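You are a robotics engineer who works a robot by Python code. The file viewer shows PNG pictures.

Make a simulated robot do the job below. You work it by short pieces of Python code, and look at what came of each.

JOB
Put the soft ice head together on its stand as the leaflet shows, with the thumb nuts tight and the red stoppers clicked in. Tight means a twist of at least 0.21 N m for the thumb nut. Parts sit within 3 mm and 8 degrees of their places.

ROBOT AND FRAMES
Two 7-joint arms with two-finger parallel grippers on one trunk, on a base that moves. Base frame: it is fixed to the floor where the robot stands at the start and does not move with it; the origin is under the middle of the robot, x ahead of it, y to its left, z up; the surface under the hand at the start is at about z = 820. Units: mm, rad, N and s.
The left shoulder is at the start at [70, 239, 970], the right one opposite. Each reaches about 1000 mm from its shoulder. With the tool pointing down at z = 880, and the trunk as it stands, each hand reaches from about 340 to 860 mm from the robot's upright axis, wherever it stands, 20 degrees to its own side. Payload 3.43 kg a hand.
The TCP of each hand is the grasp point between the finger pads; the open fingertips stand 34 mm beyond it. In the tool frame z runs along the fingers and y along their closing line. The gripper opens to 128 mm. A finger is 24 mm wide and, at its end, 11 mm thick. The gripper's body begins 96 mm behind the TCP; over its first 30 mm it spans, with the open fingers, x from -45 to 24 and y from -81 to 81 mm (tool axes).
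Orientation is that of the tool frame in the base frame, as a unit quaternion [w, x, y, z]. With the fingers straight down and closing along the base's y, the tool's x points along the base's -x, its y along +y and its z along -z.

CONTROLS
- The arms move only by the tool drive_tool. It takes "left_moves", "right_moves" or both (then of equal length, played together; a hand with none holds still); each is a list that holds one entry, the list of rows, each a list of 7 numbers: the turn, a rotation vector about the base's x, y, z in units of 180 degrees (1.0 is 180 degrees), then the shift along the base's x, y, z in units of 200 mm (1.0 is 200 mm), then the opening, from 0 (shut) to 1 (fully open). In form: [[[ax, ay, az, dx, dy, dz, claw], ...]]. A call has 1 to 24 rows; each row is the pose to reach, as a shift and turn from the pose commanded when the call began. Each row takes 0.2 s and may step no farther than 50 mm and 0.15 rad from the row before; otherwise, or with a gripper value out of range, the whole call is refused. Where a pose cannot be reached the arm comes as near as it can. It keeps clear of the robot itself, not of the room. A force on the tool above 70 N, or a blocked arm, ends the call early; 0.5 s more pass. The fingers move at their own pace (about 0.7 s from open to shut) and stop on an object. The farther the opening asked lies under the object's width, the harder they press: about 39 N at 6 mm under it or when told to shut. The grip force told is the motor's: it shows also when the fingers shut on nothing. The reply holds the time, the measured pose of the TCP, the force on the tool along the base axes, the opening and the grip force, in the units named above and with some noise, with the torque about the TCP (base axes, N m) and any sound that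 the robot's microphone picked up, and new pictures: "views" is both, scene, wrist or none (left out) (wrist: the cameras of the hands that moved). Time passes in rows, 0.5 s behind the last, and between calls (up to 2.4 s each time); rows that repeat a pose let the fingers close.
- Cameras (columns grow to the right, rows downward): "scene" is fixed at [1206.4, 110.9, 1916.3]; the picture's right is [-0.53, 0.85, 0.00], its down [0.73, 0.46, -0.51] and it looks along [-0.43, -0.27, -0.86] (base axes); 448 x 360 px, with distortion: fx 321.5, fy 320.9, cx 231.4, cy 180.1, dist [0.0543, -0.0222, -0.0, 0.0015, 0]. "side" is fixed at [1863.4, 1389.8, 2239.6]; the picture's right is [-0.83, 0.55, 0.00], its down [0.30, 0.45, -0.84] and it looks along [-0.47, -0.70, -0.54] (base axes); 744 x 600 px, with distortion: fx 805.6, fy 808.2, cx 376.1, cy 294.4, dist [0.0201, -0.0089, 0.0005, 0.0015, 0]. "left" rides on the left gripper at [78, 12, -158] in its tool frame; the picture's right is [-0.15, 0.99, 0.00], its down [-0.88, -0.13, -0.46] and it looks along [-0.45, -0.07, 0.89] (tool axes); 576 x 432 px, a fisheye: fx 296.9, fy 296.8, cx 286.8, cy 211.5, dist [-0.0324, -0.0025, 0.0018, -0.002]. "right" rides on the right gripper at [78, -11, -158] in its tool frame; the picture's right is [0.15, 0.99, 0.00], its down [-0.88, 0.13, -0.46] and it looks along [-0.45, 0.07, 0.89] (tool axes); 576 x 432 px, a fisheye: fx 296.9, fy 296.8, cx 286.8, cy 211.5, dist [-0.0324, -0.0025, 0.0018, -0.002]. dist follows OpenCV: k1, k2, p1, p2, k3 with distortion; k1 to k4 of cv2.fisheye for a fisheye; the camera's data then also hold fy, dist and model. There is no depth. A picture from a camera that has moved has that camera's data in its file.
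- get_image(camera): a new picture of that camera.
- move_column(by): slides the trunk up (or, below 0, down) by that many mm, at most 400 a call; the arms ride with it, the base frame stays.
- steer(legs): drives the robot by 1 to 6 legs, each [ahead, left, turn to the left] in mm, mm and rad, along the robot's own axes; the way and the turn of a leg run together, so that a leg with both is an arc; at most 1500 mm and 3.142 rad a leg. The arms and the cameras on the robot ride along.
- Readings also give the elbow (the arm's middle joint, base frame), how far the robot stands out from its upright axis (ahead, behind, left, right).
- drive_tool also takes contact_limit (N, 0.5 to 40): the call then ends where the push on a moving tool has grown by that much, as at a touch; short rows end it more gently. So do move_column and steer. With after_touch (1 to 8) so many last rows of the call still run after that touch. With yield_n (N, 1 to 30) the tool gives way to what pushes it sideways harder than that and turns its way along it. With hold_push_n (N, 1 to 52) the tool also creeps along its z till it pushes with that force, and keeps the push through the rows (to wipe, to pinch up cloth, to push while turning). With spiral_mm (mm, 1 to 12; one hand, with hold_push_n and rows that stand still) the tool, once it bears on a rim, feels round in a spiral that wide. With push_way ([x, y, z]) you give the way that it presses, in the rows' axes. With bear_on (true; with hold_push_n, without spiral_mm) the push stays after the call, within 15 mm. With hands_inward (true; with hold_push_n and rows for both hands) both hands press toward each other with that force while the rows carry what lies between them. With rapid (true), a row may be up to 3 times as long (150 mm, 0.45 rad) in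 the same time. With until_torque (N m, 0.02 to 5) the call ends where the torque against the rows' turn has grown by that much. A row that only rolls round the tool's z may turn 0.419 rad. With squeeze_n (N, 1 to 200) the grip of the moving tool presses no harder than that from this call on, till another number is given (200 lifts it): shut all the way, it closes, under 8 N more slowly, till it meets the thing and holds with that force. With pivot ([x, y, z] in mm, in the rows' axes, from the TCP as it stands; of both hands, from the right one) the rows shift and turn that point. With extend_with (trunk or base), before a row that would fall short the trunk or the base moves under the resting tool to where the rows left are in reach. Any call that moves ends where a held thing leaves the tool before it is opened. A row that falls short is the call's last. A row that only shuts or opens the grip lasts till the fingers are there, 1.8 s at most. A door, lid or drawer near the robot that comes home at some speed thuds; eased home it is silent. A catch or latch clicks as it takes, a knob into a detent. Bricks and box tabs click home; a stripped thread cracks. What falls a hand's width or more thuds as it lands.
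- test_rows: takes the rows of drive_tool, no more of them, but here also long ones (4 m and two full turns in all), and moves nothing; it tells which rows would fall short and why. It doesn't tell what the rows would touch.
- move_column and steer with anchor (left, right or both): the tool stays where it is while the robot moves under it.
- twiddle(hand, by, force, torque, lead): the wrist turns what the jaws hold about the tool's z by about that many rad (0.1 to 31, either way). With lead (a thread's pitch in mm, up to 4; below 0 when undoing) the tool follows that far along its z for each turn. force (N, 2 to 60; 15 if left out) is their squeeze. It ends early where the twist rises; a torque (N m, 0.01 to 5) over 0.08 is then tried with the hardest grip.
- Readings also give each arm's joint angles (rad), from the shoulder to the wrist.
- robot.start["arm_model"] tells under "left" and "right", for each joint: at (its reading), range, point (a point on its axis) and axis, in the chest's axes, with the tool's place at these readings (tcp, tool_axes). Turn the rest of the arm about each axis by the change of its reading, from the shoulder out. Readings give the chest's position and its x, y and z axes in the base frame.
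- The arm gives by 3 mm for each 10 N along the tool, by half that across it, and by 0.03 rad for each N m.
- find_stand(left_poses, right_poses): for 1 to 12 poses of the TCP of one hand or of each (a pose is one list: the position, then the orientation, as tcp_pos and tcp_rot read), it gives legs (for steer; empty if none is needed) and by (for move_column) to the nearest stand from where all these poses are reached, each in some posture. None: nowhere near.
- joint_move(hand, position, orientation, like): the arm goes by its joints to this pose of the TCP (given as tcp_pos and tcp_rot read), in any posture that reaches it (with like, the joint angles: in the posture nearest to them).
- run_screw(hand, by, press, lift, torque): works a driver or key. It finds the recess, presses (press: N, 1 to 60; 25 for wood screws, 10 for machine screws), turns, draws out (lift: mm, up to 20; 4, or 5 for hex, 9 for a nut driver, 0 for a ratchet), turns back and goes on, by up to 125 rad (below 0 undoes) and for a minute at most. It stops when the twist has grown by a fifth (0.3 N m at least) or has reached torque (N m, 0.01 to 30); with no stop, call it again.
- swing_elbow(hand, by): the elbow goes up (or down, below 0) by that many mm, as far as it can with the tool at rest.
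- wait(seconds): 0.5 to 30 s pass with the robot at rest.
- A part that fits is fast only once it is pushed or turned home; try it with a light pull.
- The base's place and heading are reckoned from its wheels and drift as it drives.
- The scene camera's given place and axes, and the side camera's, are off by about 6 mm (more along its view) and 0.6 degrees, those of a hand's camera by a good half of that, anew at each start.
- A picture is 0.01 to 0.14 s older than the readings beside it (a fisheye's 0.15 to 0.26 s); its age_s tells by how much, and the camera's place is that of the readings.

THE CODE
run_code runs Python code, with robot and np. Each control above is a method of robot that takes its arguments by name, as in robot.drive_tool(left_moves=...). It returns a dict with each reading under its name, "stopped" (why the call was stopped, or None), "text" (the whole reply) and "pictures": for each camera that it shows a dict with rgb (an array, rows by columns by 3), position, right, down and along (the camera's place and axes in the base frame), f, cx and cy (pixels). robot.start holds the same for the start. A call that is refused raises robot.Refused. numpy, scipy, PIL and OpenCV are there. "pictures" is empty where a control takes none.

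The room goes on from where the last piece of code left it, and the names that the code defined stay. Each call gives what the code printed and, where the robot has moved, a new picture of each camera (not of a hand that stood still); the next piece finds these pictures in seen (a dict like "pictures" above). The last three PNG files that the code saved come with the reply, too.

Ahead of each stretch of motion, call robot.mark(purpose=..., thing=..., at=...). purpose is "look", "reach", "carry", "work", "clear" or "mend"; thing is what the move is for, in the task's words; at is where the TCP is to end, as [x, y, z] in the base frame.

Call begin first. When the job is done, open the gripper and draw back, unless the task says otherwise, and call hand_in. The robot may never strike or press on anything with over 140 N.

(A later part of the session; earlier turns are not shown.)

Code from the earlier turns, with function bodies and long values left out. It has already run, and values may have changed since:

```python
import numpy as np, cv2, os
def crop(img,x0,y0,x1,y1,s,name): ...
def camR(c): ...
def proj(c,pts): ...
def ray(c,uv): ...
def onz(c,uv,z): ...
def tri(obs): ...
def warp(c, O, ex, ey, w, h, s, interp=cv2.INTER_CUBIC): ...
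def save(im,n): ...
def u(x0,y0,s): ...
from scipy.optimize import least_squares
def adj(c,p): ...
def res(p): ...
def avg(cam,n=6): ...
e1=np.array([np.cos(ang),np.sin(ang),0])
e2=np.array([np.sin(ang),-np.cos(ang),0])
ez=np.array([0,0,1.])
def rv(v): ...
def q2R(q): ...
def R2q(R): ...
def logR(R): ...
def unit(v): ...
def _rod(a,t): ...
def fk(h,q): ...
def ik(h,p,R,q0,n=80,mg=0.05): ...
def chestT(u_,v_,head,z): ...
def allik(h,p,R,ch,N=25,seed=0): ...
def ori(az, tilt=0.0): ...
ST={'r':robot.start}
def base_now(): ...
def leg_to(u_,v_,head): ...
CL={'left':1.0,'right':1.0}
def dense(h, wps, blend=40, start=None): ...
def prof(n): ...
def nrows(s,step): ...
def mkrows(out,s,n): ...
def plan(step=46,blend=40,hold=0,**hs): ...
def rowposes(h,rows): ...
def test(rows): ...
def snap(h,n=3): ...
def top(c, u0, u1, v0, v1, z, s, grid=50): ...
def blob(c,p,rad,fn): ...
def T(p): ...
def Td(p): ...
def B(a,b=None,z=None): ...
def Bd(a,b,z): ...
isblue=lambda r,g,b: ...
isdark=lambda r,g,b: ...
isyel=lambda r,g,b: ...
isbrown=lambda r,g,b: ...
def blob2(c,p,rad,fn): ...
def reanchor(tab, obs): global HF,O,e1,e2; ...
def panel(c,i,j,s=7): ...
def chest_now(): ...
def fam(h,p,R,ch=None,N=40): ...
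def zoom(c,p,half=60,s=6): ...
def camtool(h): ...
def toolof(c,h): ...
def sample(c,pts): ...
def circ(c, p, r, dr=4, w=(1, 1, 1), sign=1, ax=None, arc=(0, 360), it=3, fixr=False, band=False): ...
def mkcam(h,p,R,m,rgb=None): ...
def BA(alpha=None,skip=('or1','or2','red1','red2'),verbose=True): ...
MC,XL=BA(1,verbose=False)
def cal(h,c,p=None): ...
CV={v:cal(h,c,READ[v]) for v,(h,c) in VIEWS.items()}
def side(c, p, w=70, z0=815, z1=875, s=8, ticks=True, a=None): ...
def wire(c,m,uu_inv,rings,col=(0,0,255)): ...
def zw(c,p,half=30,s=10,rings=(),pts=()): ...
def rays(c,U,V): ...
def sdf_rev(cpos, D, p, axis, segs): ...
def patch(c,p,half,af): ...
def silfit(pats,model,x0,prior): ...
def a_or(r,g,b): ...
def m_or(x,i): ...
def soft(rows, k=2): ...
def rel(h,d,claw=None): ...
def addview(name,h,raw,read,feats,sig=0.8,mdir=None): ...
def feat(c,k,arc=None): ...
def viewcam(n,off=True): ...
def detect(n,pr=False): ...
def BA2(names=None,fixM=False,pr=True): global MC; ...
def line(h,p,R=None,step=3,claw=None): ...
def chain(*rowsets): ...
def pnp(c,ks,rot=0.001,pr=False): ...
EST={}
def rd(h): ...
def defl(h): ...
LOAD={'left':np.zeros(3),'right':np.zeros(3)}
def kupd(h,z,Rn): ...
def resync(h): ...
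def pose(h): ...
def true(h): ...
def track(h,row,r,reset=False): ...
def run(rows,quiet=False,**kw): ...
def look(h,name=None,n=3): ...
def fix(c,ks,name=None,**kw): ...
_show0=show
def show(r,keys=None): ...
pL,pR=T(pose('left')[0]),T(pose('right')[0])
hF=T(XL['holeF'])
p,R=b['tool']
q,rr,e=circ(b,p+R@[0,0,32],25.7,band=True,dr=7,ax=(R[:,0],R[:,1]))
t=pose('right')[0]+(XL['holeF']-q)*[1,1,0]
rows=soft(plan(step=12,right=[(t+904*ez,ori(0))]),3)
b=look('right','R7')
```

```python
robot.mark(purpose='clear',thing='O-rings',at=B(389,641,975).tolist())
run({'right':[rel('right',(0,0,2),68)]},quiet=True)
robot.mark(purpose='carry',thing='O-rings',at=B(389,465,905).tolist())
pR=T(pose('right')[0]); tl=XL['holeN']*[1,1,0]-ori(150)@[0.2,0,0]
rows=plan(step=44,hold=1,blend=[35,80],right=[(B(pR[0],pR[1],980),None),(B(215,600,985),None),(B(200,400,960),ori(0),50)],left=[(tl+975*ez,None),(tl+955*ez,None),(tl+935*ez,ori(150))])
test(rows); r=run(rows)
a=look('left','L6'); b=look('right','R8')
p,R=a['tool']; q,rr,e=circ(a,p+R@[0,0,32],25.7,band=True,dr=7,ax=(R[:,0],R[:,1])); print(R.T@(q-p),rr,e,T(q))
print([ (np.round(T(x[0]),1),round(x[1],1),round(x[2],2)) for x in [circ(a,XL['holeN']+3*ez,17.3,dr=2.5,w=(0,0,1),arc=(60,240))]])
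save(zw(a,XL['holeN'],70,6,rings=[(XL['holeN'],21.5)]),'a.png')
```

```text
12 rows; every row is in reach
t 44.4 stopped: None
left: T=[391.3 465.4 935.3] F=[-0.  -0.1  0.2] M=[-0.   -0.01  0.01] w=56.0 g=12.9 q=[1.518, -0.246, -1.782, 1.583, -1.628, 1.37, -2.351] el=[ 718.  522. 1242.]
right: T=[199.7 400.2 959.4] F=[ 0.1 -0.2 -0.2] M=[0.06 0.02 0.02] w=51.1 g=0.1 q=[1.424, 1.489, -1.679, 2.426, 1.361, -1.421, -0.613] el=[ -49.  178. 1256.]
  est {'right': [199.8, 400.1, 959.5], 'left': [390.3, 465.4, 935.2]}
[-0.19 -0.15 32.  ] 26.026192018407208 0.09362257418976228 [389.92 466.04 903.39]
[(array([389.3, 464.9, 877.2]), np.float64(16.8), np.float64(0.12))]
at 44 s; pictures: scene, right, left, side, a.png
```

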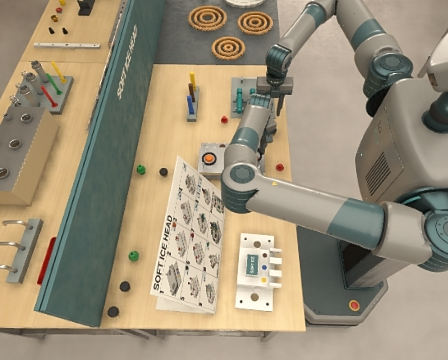

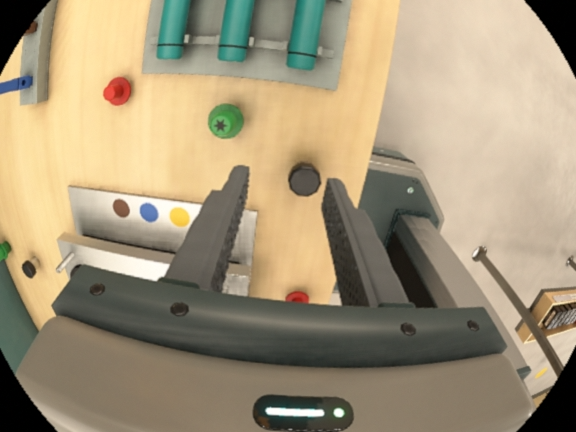

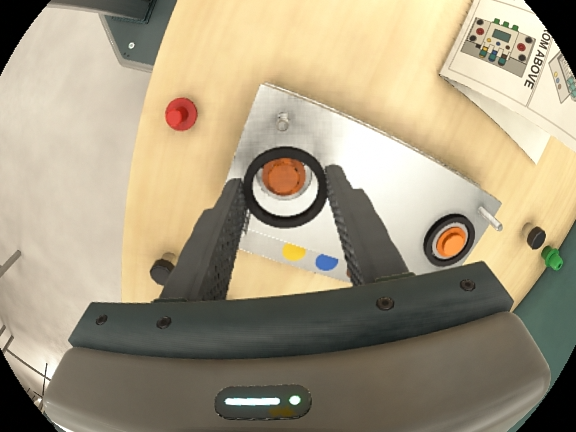

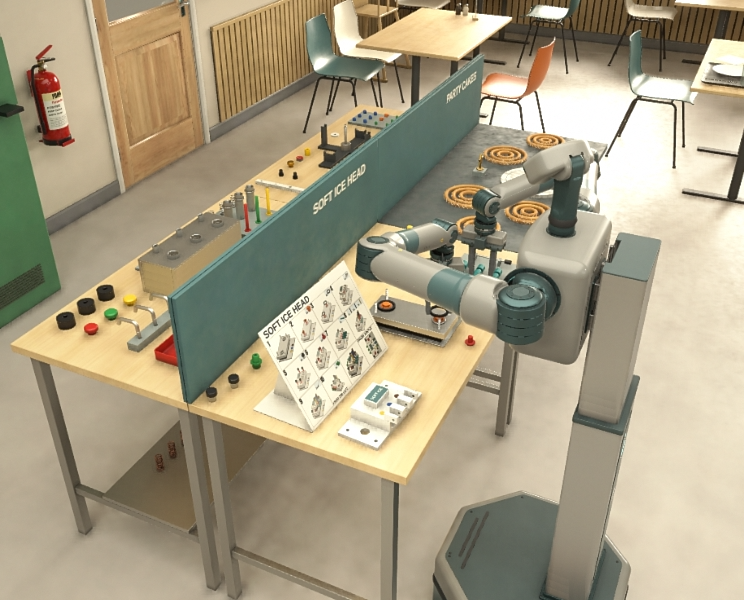

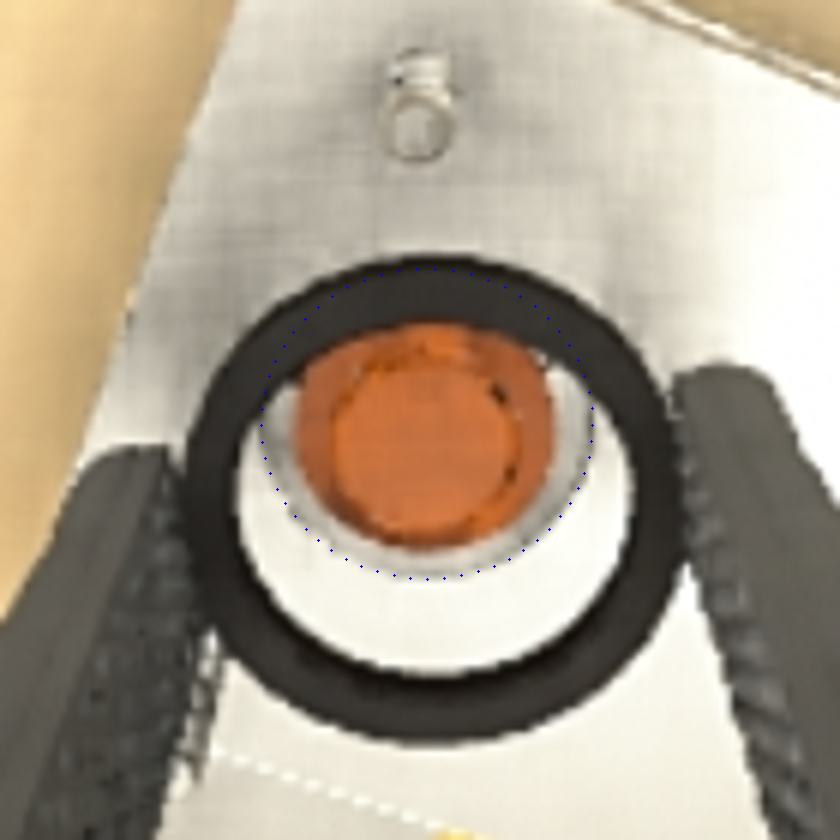

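```python
t=pose('left')[0]+Bd(-0.8,-0.9,0); t[2]=0
r=run(soft(plan(step=12,left=[(t+904*ez,ori(150))]),3))
a=look('left','L7'); save(zw(a,XL['holeN'],70,6,rings=[(XL['holeN'],21.5)]),'a.png')
crop(CV['L1']['rgb'],375,165,575,290,7,'b.png')
save(np.vstack([top(CV['LB'],660,960,350,550,831,4.5,20),top(CV['RB'],660,960,350,550,831,4.5,20)]),'c.png')
```

```text
t 46.0 stopped: None
left: T=[387.7 464.6 905.8] F=[0.9 0.8 6.3] M=[ 0.    0.01 -0.03] w=56.0 g=12.7 q=[1.477, -0.257, -1.822, 1.559, -1.667, 1.34, -2.354] el=[ 719.  517. 1221.]
  est {'left': [388.9, 465.1, 905.9]}
at 46 s; pictures: scene, left, side, a.png, b.png, c.png
```

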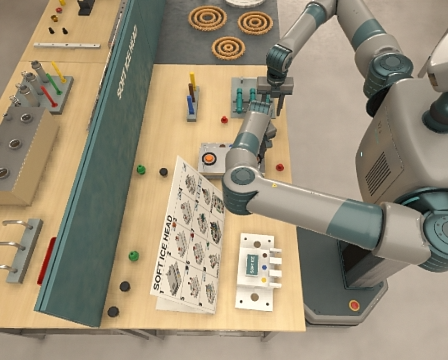

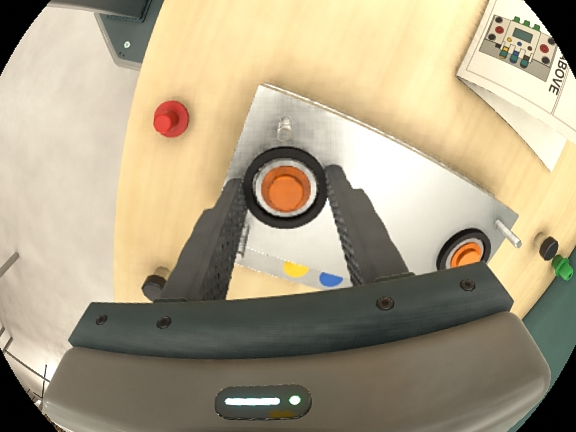

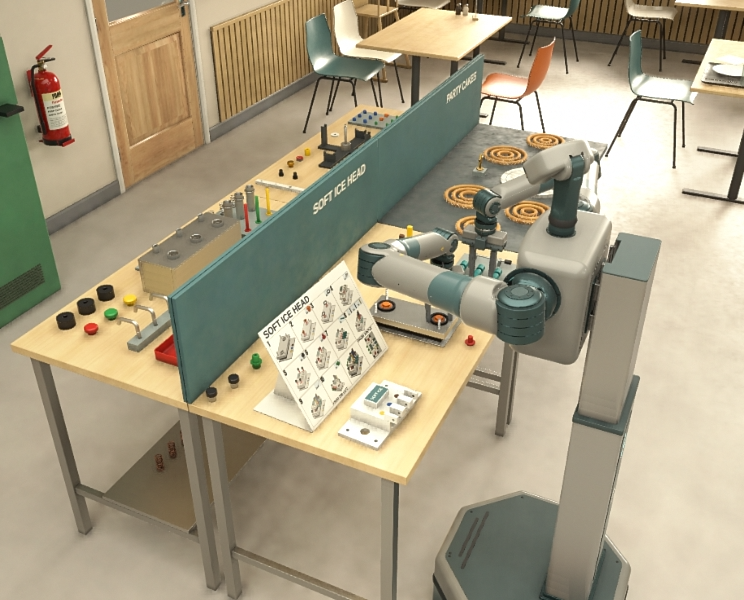

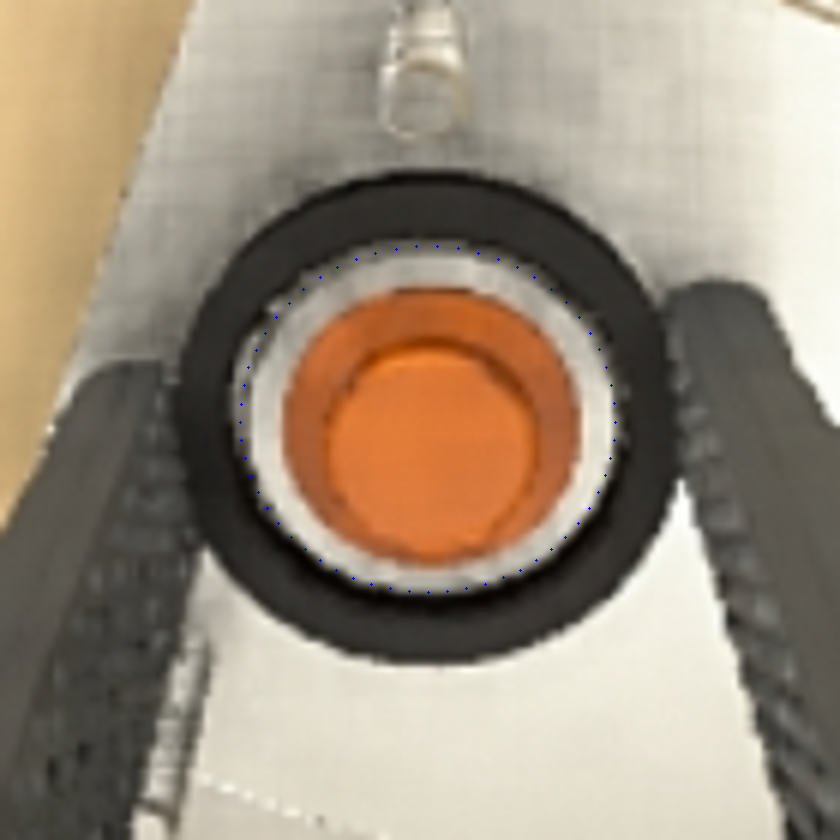

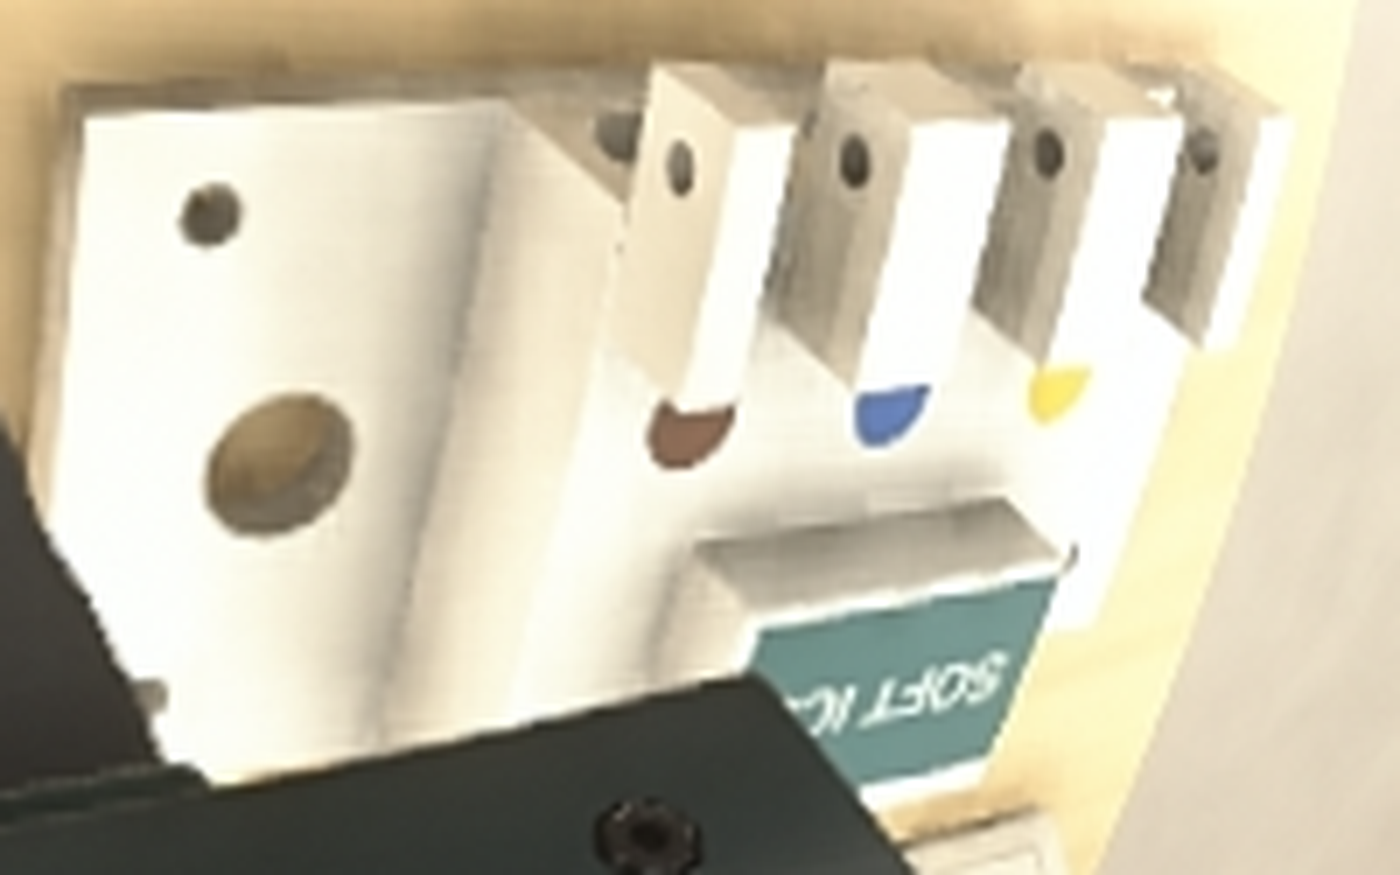

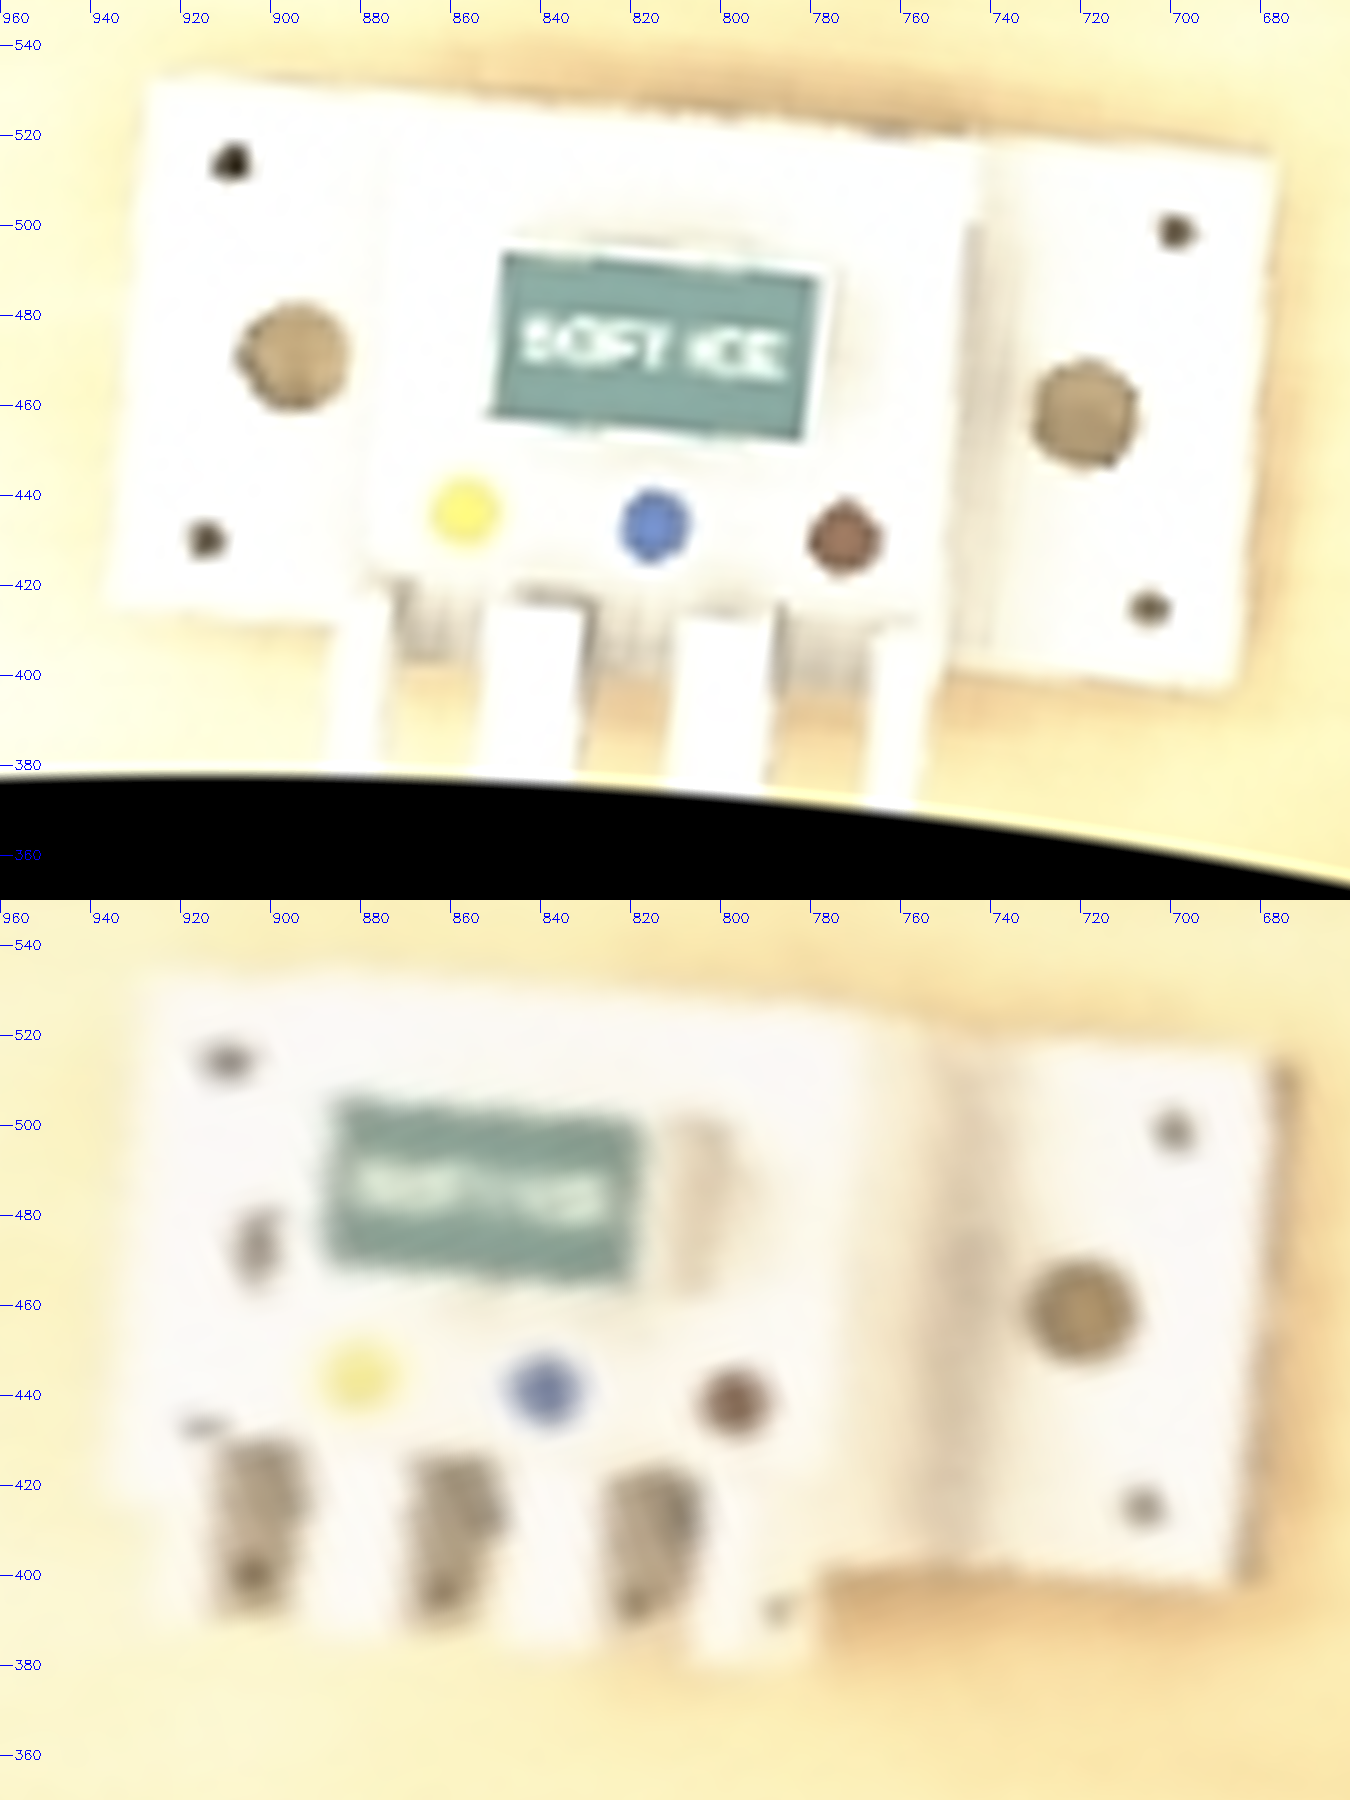

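```python
lab=tri([(CV['LB'],proj(CV['LB'],B(814.5,473,831))),(CV['RB'],proj(CV['RB'],B(852.5,485,831)))]); print(T(lab[0]),lab[1])
dt=tri([(CV['LB'],proj(CV['LB'],B(814.3,433,831))),(CV['RB'],proj(CV['RB'],B(839,441,831)))]); print(T(dt[0]),dt[1])
robot.mark(purpose='clear',thing='O-rings',at=B(389,465,985).tolist())
run({'left':[rel('left',(0,0,2),68)]},quiet=True)
robot.mark(purpose='reach',thing='head',at=B(806,472,905).tolist())
pL=T(pose('left')[0]); lb=T(lab[0])
rows=plan(hold=1,blend=40,left=[(B(pL[0],pL[1],990),None),(B(lb[0],lb[1],985),ori(94.2),90)]); test(rows)
r=run(rows,squeeze_n=200)
a=look('left','L8'); save(top(a,660,960,350,550,831,4.5,20),'a.png')
```

```text
[804.89 479.69 889.  ] [[-0.0, 0.1], [0.0, -0.0]]
[807.88 439.58 869.74] [[-0.0, 0.1], [0.0, -0.0]]
13 rows; every row is in reach
t 49.9 stopped: None
left: T=[806.3 478.5 985.9] F=[ 0.3 -0.2  0.7] M=[ 0.   -0.04  0.01] w=89.9 g=0.0 q=[1.641, 0.787, -1.812, 2.337, -1.667, 1.398, -1.66] el=[1134.  439. 1285.]
  est {'left': [806.2, 478.6, 985.8]}
at 50 s; pictures: scene, left, side, a.png
```

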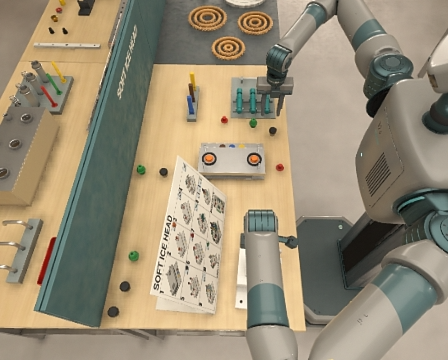

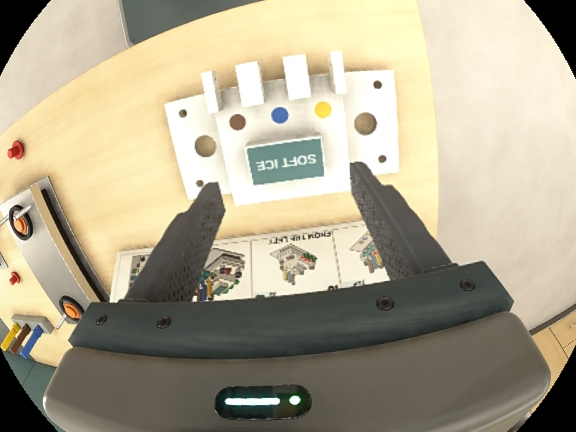

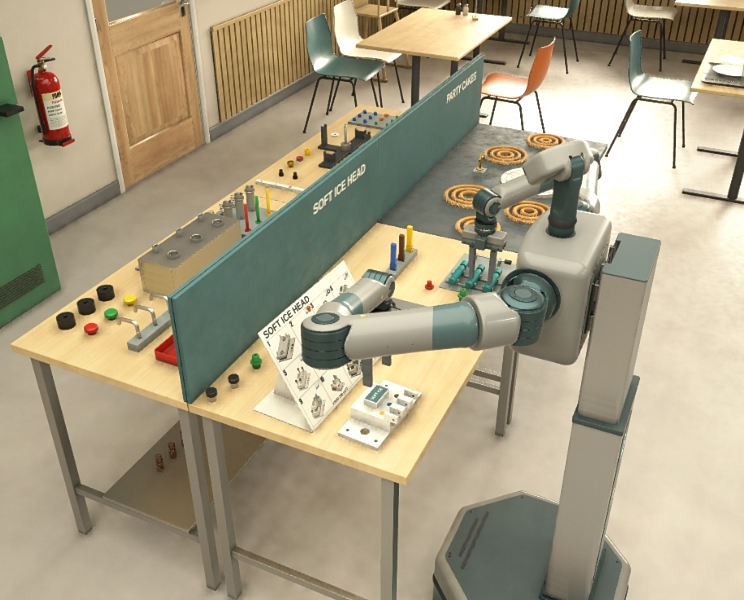

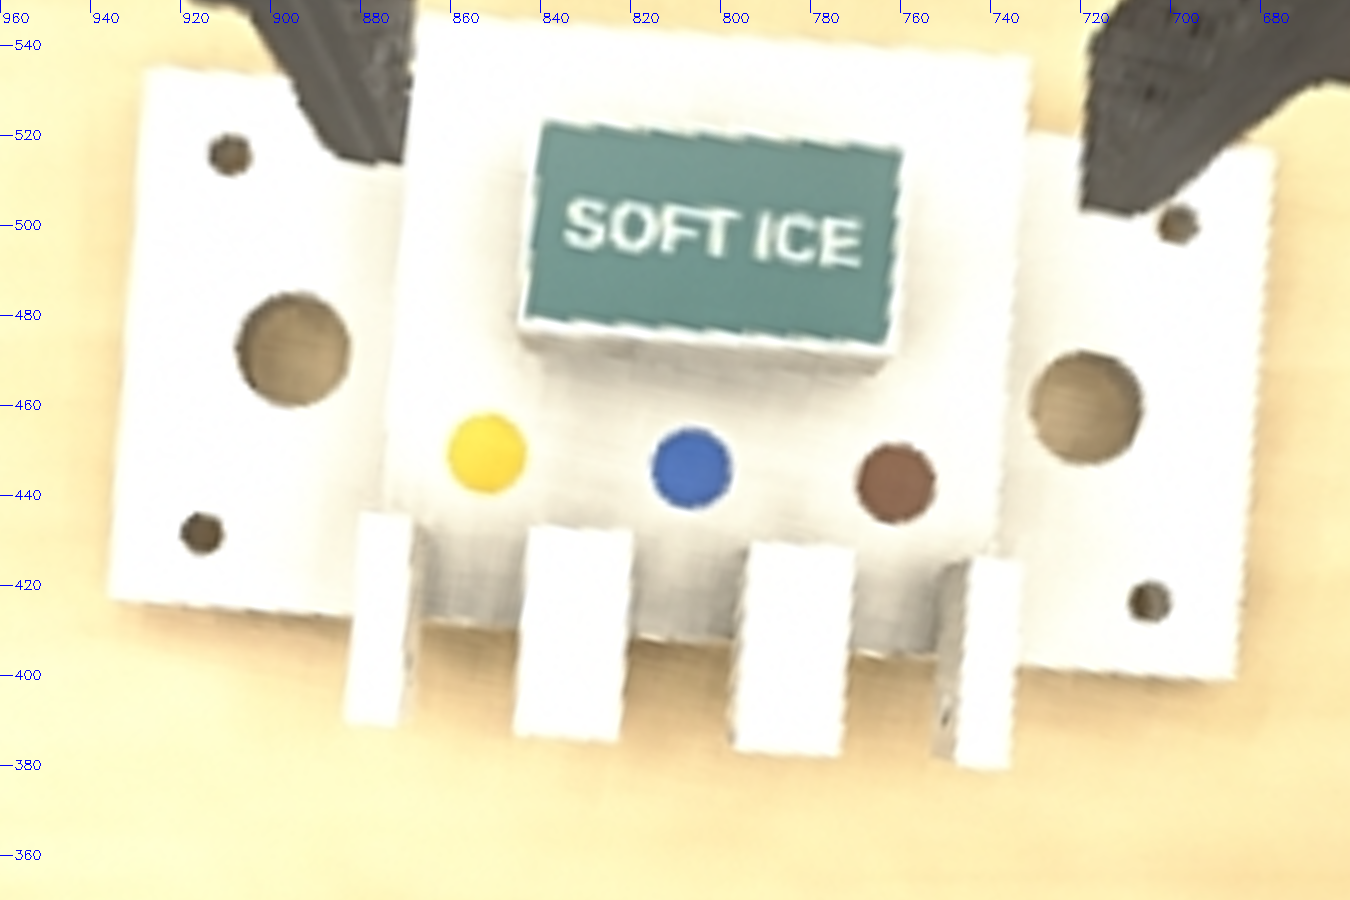

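```python
c=CV['L8']; zf=831.3
hs=[circ(c,B(x,y,zf),4.6,dr=2.5) for x,y in [(909,515.5),(915,431.5),(698.5,500),(704.7,416)]]; hb=[circ(c,B(x,y,zf),12.6,dr=3) for x,y in [(895,472.5),(718.6,459.5)]]
for x in hs+hb: print(T(x[0]),round(x[1],2),round(x[2],2))
hc=np.mean([x[0] for x in hs],0); sa=unit(hs[2][0]+hs[3][0]-hs[0][0]-hs[1][0]); fa=np.cross(sa,ez); fa*=np.sign(fa@(hs[1][0]-hs[0][0]))
hc[2]=820; HP=(hc,fa,sa); print(T(hc),Td(fa),Td(sa),np.degrees(np.arctan2(-fa@e2,-fa@e1)))
def Hc(p,HP_=None): o,f,s=HP_ or HP; d=np.array(p)-o; return np.array([d@f,d@s,d[2]])
def Hb(x,HP_=None): o,f,s=HP_ or HP; return o+x[0]*f+x[1]*s+x[2]*ez
print([np.round(Hc(x[0]),1).tolist() for x in hs+hb])
t8=lambda X,Y:proj(c,B(960-X/4.5,550-Y/4.5,831)); u1=u(375,165,7); c1=CV['L1']
for nm,a8,a1 in [('label fr brown',(886,343),(759,630)),('label fr yel',(525,318),(1060,575)),('lug4 top outer front',(1010,768),(738,126)),('lug4 top inner front',(957,765),(793,124)),('lug3 f a',(841,756),(911,122)),('lug3 f b',(735,750),(1008,120)),('lug2 f a',(618,741),(1103,117)),('lug3 back',(855,548),(856,390)),('lug2 back',(633,530),(1047,366)),('lug4 back',(1021,560),(675,398))]:
    p,e=tri([(c,t8(*a8)),(c1,u1(*a1))]); print(nm,Hc(p),e)
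for z in (48,50,52):
    print(z,[np.round(Hc(circ(c,onz(c,t8(*q),820+z),7.7,dr=2.5,w=w)[0]),1).tolist() for q,w in [((487,453),(0,0,1)),((691,468),(1,0,0)),((896,483),(1,1,1))]])
def ons(c,uv,s,HP_=None):
    o,f,sa_=HP_ or HP; v=ray(c,uv); p=np.array(c['position']); return p+v*(s-(p-o)@sa_)/(v@sa_)
for nm,q,s in [('hole4',(680,167),60),('hole3',(855,161),30),('hole2',(1049,152),-10),('hole1',(1202,150),-50),('lug4 bottom front',(654,64),60),('lug3 bottom front',(830,60),30),('lug3 foot',(772,310),30)]:
    print(nm,Hc(ons(c1,u1(*q),s)))
m=warp(CV['L2'],Hb((100,60,90)),-fa,-ez,120,95,8); m2=warp(c1,Hb((100,60,90)),-fa,-ez,120,95,8)
save(np.vstack([m,m2]),'a.png')
```

```text
[908.85 515.48 831.3 ] 4.63 0.11
[915.08 431.52 831.3 ] 4.58 0.09
[698.35 499.91 831.3 ] 4.28 0.15
[704.63 416.22 831.3 ] 4.6 0.09
[894.78 472.23 831.3 ] 12.67 0.08
[718.75 459.35 831.3 ] 12.63 0.15
[806.73 465.78 820.  ] [ 0.07 -1.    0.  ] [-1.   -0.07  0.  ] 94.1927075875776
[[-42.1, -105.5, 11.3], [42.1, -105.6, 11.3], [-42.0, 105.6, 11.3], [42.0, 105.5, 11.3], [0.0, -88.3, 11.3], [-0.0, 88.2, 11.3]]
label fr brown [ 2.7  32.62 68.06] [[0.1, -0.2], [-0.1, 0.2]]
label fr yel [  2.83 -32.97  68.15] [[-0.0, 0.0], [0.0, -0.0]]
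lug4 top outer front [78.31 60.03 69.74] [[0.2, -0.7], [-0.3, 0.7]]
lug4 top inner front [78.33 50.65 69.28] [[0.1, -0.5], [-0.2, 0.5]]
lug3 f a [78.18 29.7  69.14] [[0.1, -0.4], [-0.2, 0.4]]
lug3 f b [78.32 10.61 69.11] [[0.1, -0.2], [-0.1, 0.2]]
lug2 f a [ 78.25 -10.59  68.58] [[0.0, -0.2], [-0.1, 0.1]]
lug3 back [40.82 29.21 69.92] [[0.2, -0.7], [-0.3, 0.6]]
lug2 back [ 40.61 -10.96  69.32] [[0.3, -0.9], [-0.4, 0.7]]
lug4 back [40.82 59.66 67.74] [[0.3, -1.0], [-0.4, 0.9]]
48 [[25.0, -40.1, 48.0], [25.1, 0.0, 48.0], [25.0, 40.1, 48.0]]
50 [[25.3, -39.9, 50.0], [25.3, -0.1, 50.0], [25.3, 39.8, 50.0]]
52 [[25.6, -39.7, 52.0], [25.6, -0.1, 52.0], [25.6, 39.4, 52.0]]
hole4 [69.24 60.   59.4 ]
hole3 [69.29 30.   59.86]
hole2 [ 69.49 -10.    59.71]
hole1 [ 68.49 -50.    58.59]
lug4 bottom front [78.98 60.   49.9 ]
lug3 bottom front [79.48 30.   50.58]
lug3 foot [42.37 30.   48.79]
at 50 s; pictures: a.png
```

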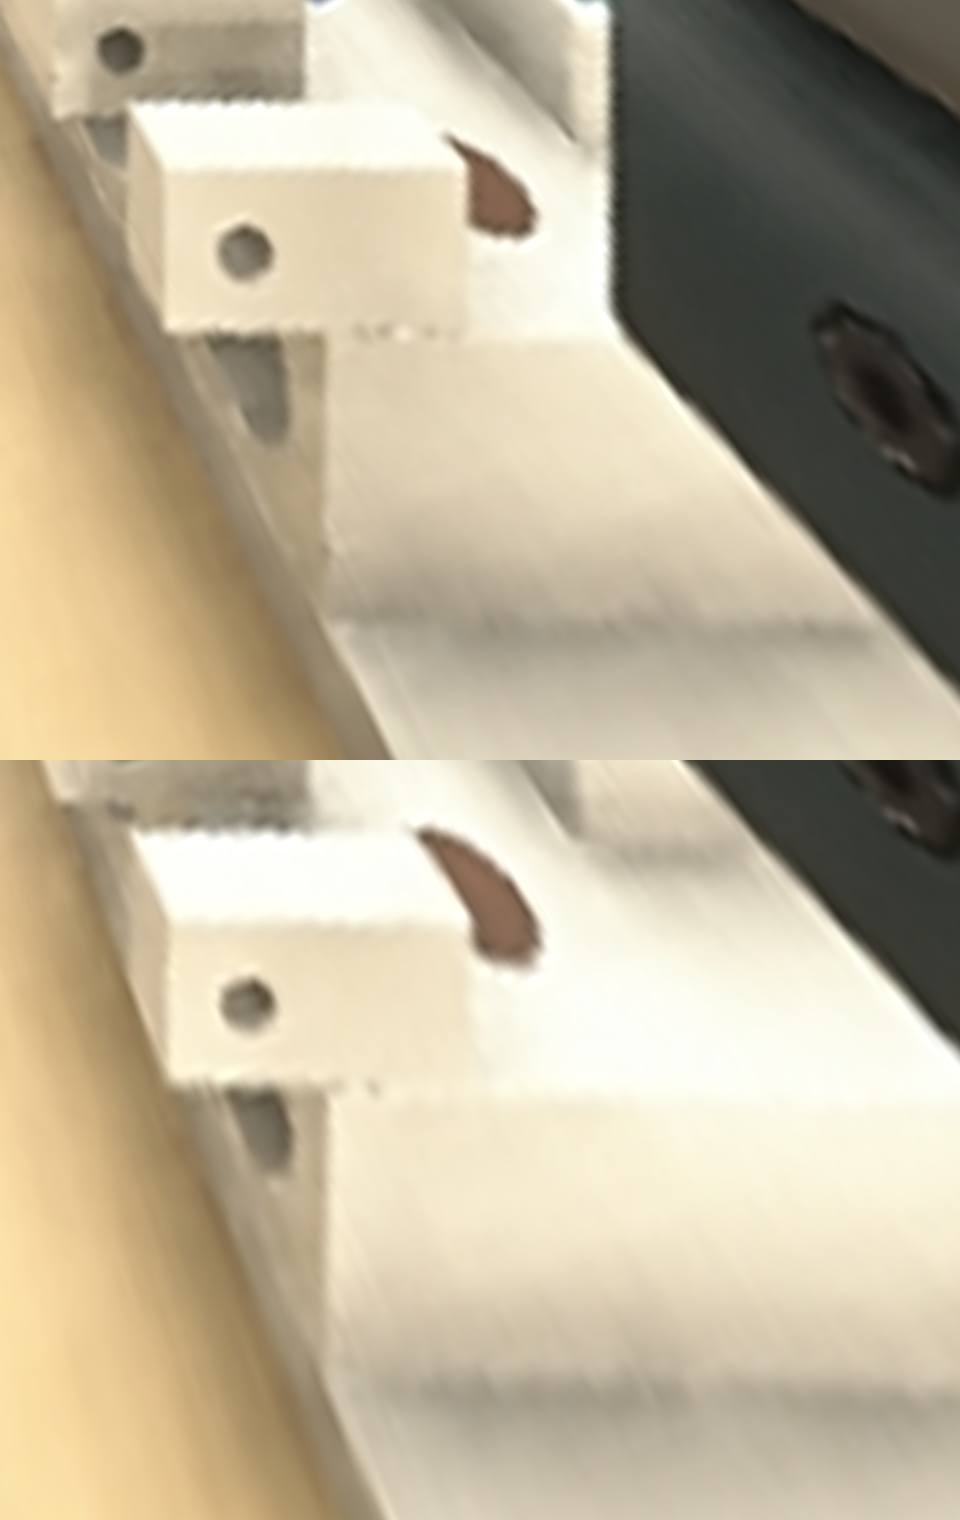

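```python
azH=np.degrees(np.arctan2(-fa@e2,-fa@e1)); g=Hb((-10,0,84.3))
robot.mark(purpose='reach',thing='head',at=g.tolist())
rows=soft(plan(step=28,blend=15,left=[(g+45*ez,ori(azH),88),(g,ori(azH),82)]),2)
rows['left']+=[rows['left'][-1][:6]+[0.]]
r=run(rows)
a=look('left','L9'); c=a
hs2=[circ(c,Hb((f,s,11.3)),4.6,dr=2.5) for f,s in [(42,-105.5),(42,105.5),(-42,-105.5),(-42,105.5)]]+[circ(c,Hb((0,s,11.3)),12.6,dr=3) for s in (-88.2,88.2)]
for x in hs2: print(Hc(x[0]),round(x[1],2),round(x[2],2))
```

```text
t 52.3 stopped: None
left: T=[805.9 476.6 905.2] F=[-1.8  0.4 -0.5] M=[ 0.   -0.02  0.01] w=69.8 g=39.6 q=[1.487, 0.768, -1.897, 2.288, -1.883, 1.326, -1.651] el=[1127.  443. 1233.]
  est {'left': [805.9, 476.2, 904.8]}
[  42.06 -105.85   11.3 ] 4.7 0.05
[ 42.31 105.2   11.3 ] 4.75 0.09
[ -42.42 -105.73   11.3 ] 4.69 0.09
[-42.   105.39  11.3 ] 4.59 0.09
[ -0.15 -88.65  11.3 ] 12.78 0.11
[ 0.2  88.31 11.3 ] 12.79 0.11
at 52 s; pictures: scene, left, side
```

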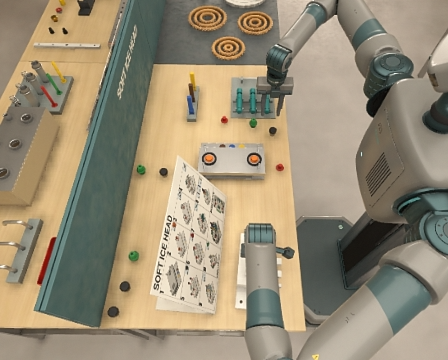

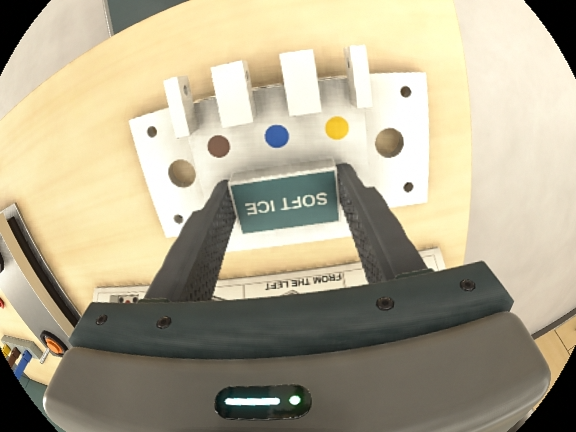

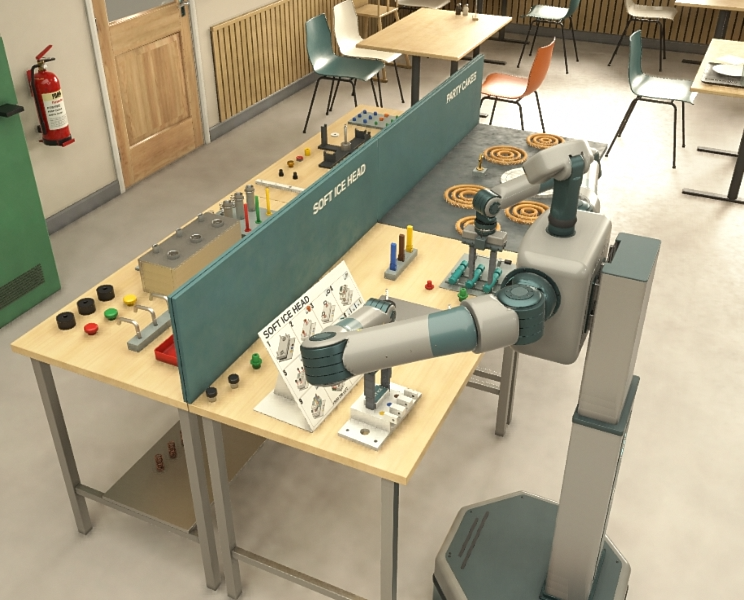

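```python
SC=(XL['holeF']+XL['holeN'])/2; sdir=unit((XL['holeF']-XL['holeN'])*[1,1,0]); print(T(SC),Td(sdir)*1000)
pL=T(pose('left')[0]); tg=T(SC)[:2]+[10,0]
robot.mark(purpose='carry',thing='head',at=B(tg[0],tg[1],960).tolist())
rows=plan(step=36,hold=2,blend=[50,70,25],left=[(B(pL[0],pL[1]-5,1025),None),(B(450,470,1030),ori(12)),(B(tg[0],tg[1],1030),ori(0)),(B(tg[0],tg[1],1004),ori(0))]); test(rows)
for p,R,cl in rowposes('left',rows['left']):
    cs=[T(p+R@[10+f,s,84]) for f in (-60,60) for s in (-126,126)]; print(T(p).round(),'max v beyond u=500:',max([round(q[1]) for q in cs if q[0]>500]+[0]),end='; ')
r=run(rows)
a=look('left','L10')
```

```text
[388.69 553.23 874.25] [  -0.9 1000.     0. ]
23 rows; every row is in reach
[806. 476. 924.] max v beyond u=500: 536; [806. 474. 959.] max v beyond u=500: 534; [805. 473. 993.] max v beyond u=500: 532; [ 787.  472. 1021.] max v beyond u=500: 522; [ 761.  471. 1026.] max v beyond u=500: 534; [ 735.  471. 1026.] max v beyond u=500: 546; [ 710.  471. 1026.] max v beyond u=500: 558; [ 684.  471. 1027.] max v beyond u=500: 568; [ 658.  471. 1027.] max v beyond u=500: 577; [ 632.  471. 1027.] max v beyond u=500: 585; [ 606.  471. 1028.] max v beyond u=500: 592; [ 580.  471. 1028.] max v beyond u=500: 598; [ 554.  470. 1029.] max v beyond u=500: 602; [ 528.  470. 1029.] max v beyond u=500: 604; [ 502.  470. 1029.] max v beyond u=500: 376; [ 476.  473. 1030.] max v beyond u=500: 369; [ 450.  484. 1030.] max v beyond u=500: 371; [ 427.  508. 1030.] max v beyond u=500: 0; [ 408.  537. 1030.] max v beyond u=500: 0; [ 399.  553. 1016.] max v beyond u=500: 0; [ 399.  553. 1004.] max v beyond u=500: 0; [ 399.  553. 1004.] max v beyond u=500: 0; [ 399.  553. 1004.] max v beyond u=500: 0; t 57.2 stopped: None
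left: T=[ 399.9  552.  1001.1] F=[ 0.9  0.  -9.7] M=[0.01 0.11 0.  ] w=69.8 g=39.0 q=[1.637, -0.206, -1.724, 1.41, -1.484, 1.417, 0.033] el=[ 736.  524. 1290.]
  est {'left': [399.8, 552.1, 1001.1]}
at 57 s; pictures: scene, left, side
```

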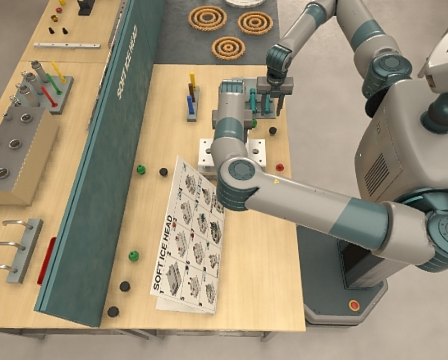

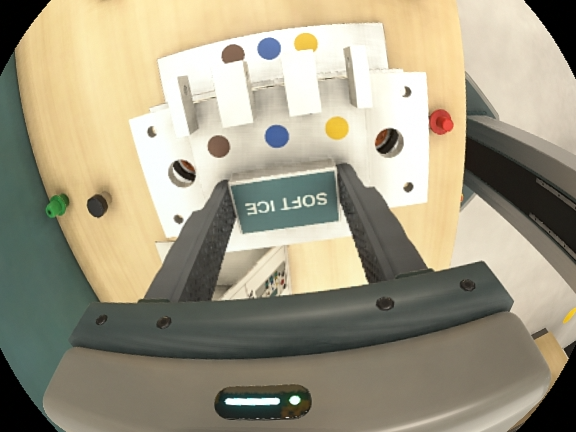

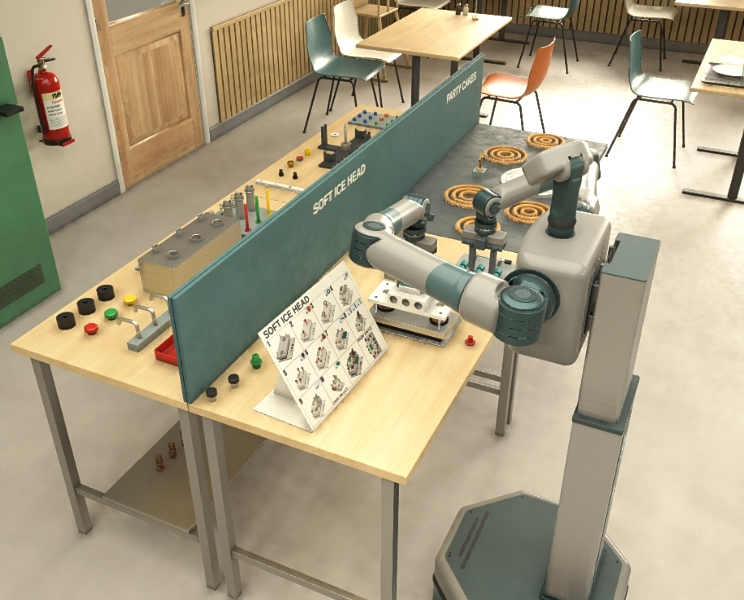

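```python
c9=CV['L9']; c=CV['L10']
HM=np.array([(42,-105.5,11.3),(42,105.5,11.3),(-42,-105.5,11.3),(-42,105.5,11.3),(25,-40,48),(25,0,48),(25,40,48)])
HK=[(4.6,dict(dr=2.5))]*4+[(7.7,dict(dr=2.5,w=w)) for w in ((0,0,1),(1,0,0),(1,1,1))]
def headpose(c,o,Rh,idx=range(7),tilt=0.05):
    # Rh columns: f, s, up (a left-handed or right-handed triple is fine)
    ob=[proj(c,circ(c,o+Rh@HM[i],HK[i][0],**HK[i][1])[0]) for i in idx]; X=HM[list(idx)]
    f=lambda x:np.r_[(proj(c,o+x[:3]+X@(rv(x[3:])@Rh).T)-ob).ravel()/.15,x[3:5]/tilt]
    s=least_squares(f,np.zeros(6),x_scale=[1,1,1,.01,.01,.01],loss='soft_l1'); print('res',np.abs(s.fun[:-2]*.15).max().round(2))
    return o+s.x[:3],rv(s.x[3:])@Rh,ob
o9,R9,ob9=headpose(c9,HP[0],np.array([fa,sa,ez]).T,tilt=1e-5); print(T(o9))
p9,Rt9=c9['tool']; p10,Rt10=c['tool']
oh,Rh,ob10=headpose(c,p10+Rt10@Rt9.T@(o9-p9),Rt10@Rt9.T@R9); print(np.round(np.array(ob10)-ob9,2).tolist())
c=fix(c,['blue',('brown',(100,260)),('yellow',(100,260))],'L10',pr=True); p10,Rt10=c['tool']
oh=p10+Rt10@Rt9.T@(o9-p9); Rh=Rt10@Rt9.T@R9
print('head',T(oh),'f',Td(Rh[:,0])*1000,'s',Td(Rh[:,1])*1000)
for v in ('L3','L4','R3','L10'):
    print(v,[(np.round(T(x[0]),1).tolist(),round(x[1],1),round(x[2],2)) for x in [circ(CV[v],B(432,818,856),15,dr=3,arc=(0,150) if v!='R3' else (30,150)),circ(CV[v],B(395.5,356,830),16,dr=3,w=(0,1,0),arc=(0,180))]])
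crop(robot.get_image(camera='side')['pictures']['side']['rgb'],360,260,480,350,10,'a.png')
```

```text
res 0.28
[806.93 465.67 820.33]
res 0.29
[[0.18, 0.05], [0.23, -0.02], [0.05, 0.08], [0.01, 0.22], [0.0, 0.08], [0.04, 0.05], [0.03, 0.07]]
   blue [293.29 554.82 825.63] 12.8 0.07
   brown [293.05 594.8  825.45] 12.7 0.1
   yellow [293.53 514.8  825.75] 12.8 0.04
pnp shift [ 0.31 -1.51 -0.62] rot [0.   0.   0.01] res 0.12 tool [ 400.49  550.8  1000.49]
head [389.48 550.96 915.81] f [-999.98    6.05    0.71] s [  6.05 999.98   1.6 ]
L3 [([433.4, 822.6, 856.0], np.float64(13.4), np.float64(0.5)), ([395.9, 360.4, 830.0], np.float64(15.8), np.float64(0.1))]
L4 [([431.8, 819.0, 856.0], np.float64(14.3), np.float64(0.88)), ([397.4, 357.7, 830.0], np.float64(17.7), np.float64(0.16))]
R3 [([431.9, 816.0, 856.0], np.float64(15.0), np.float64(0.13)), ([394.5, 363.5, 830.0], np.float64(15.3), np.float64(0.11))]
L10 [([432.0, 815.0, 856.0], np.float64(15.2), np.float64(0.19)), ([395.1, 362.3, 830.0], np.float64(15.5), np.float64(0.17))]
at 57 s; pictures: a.png
```

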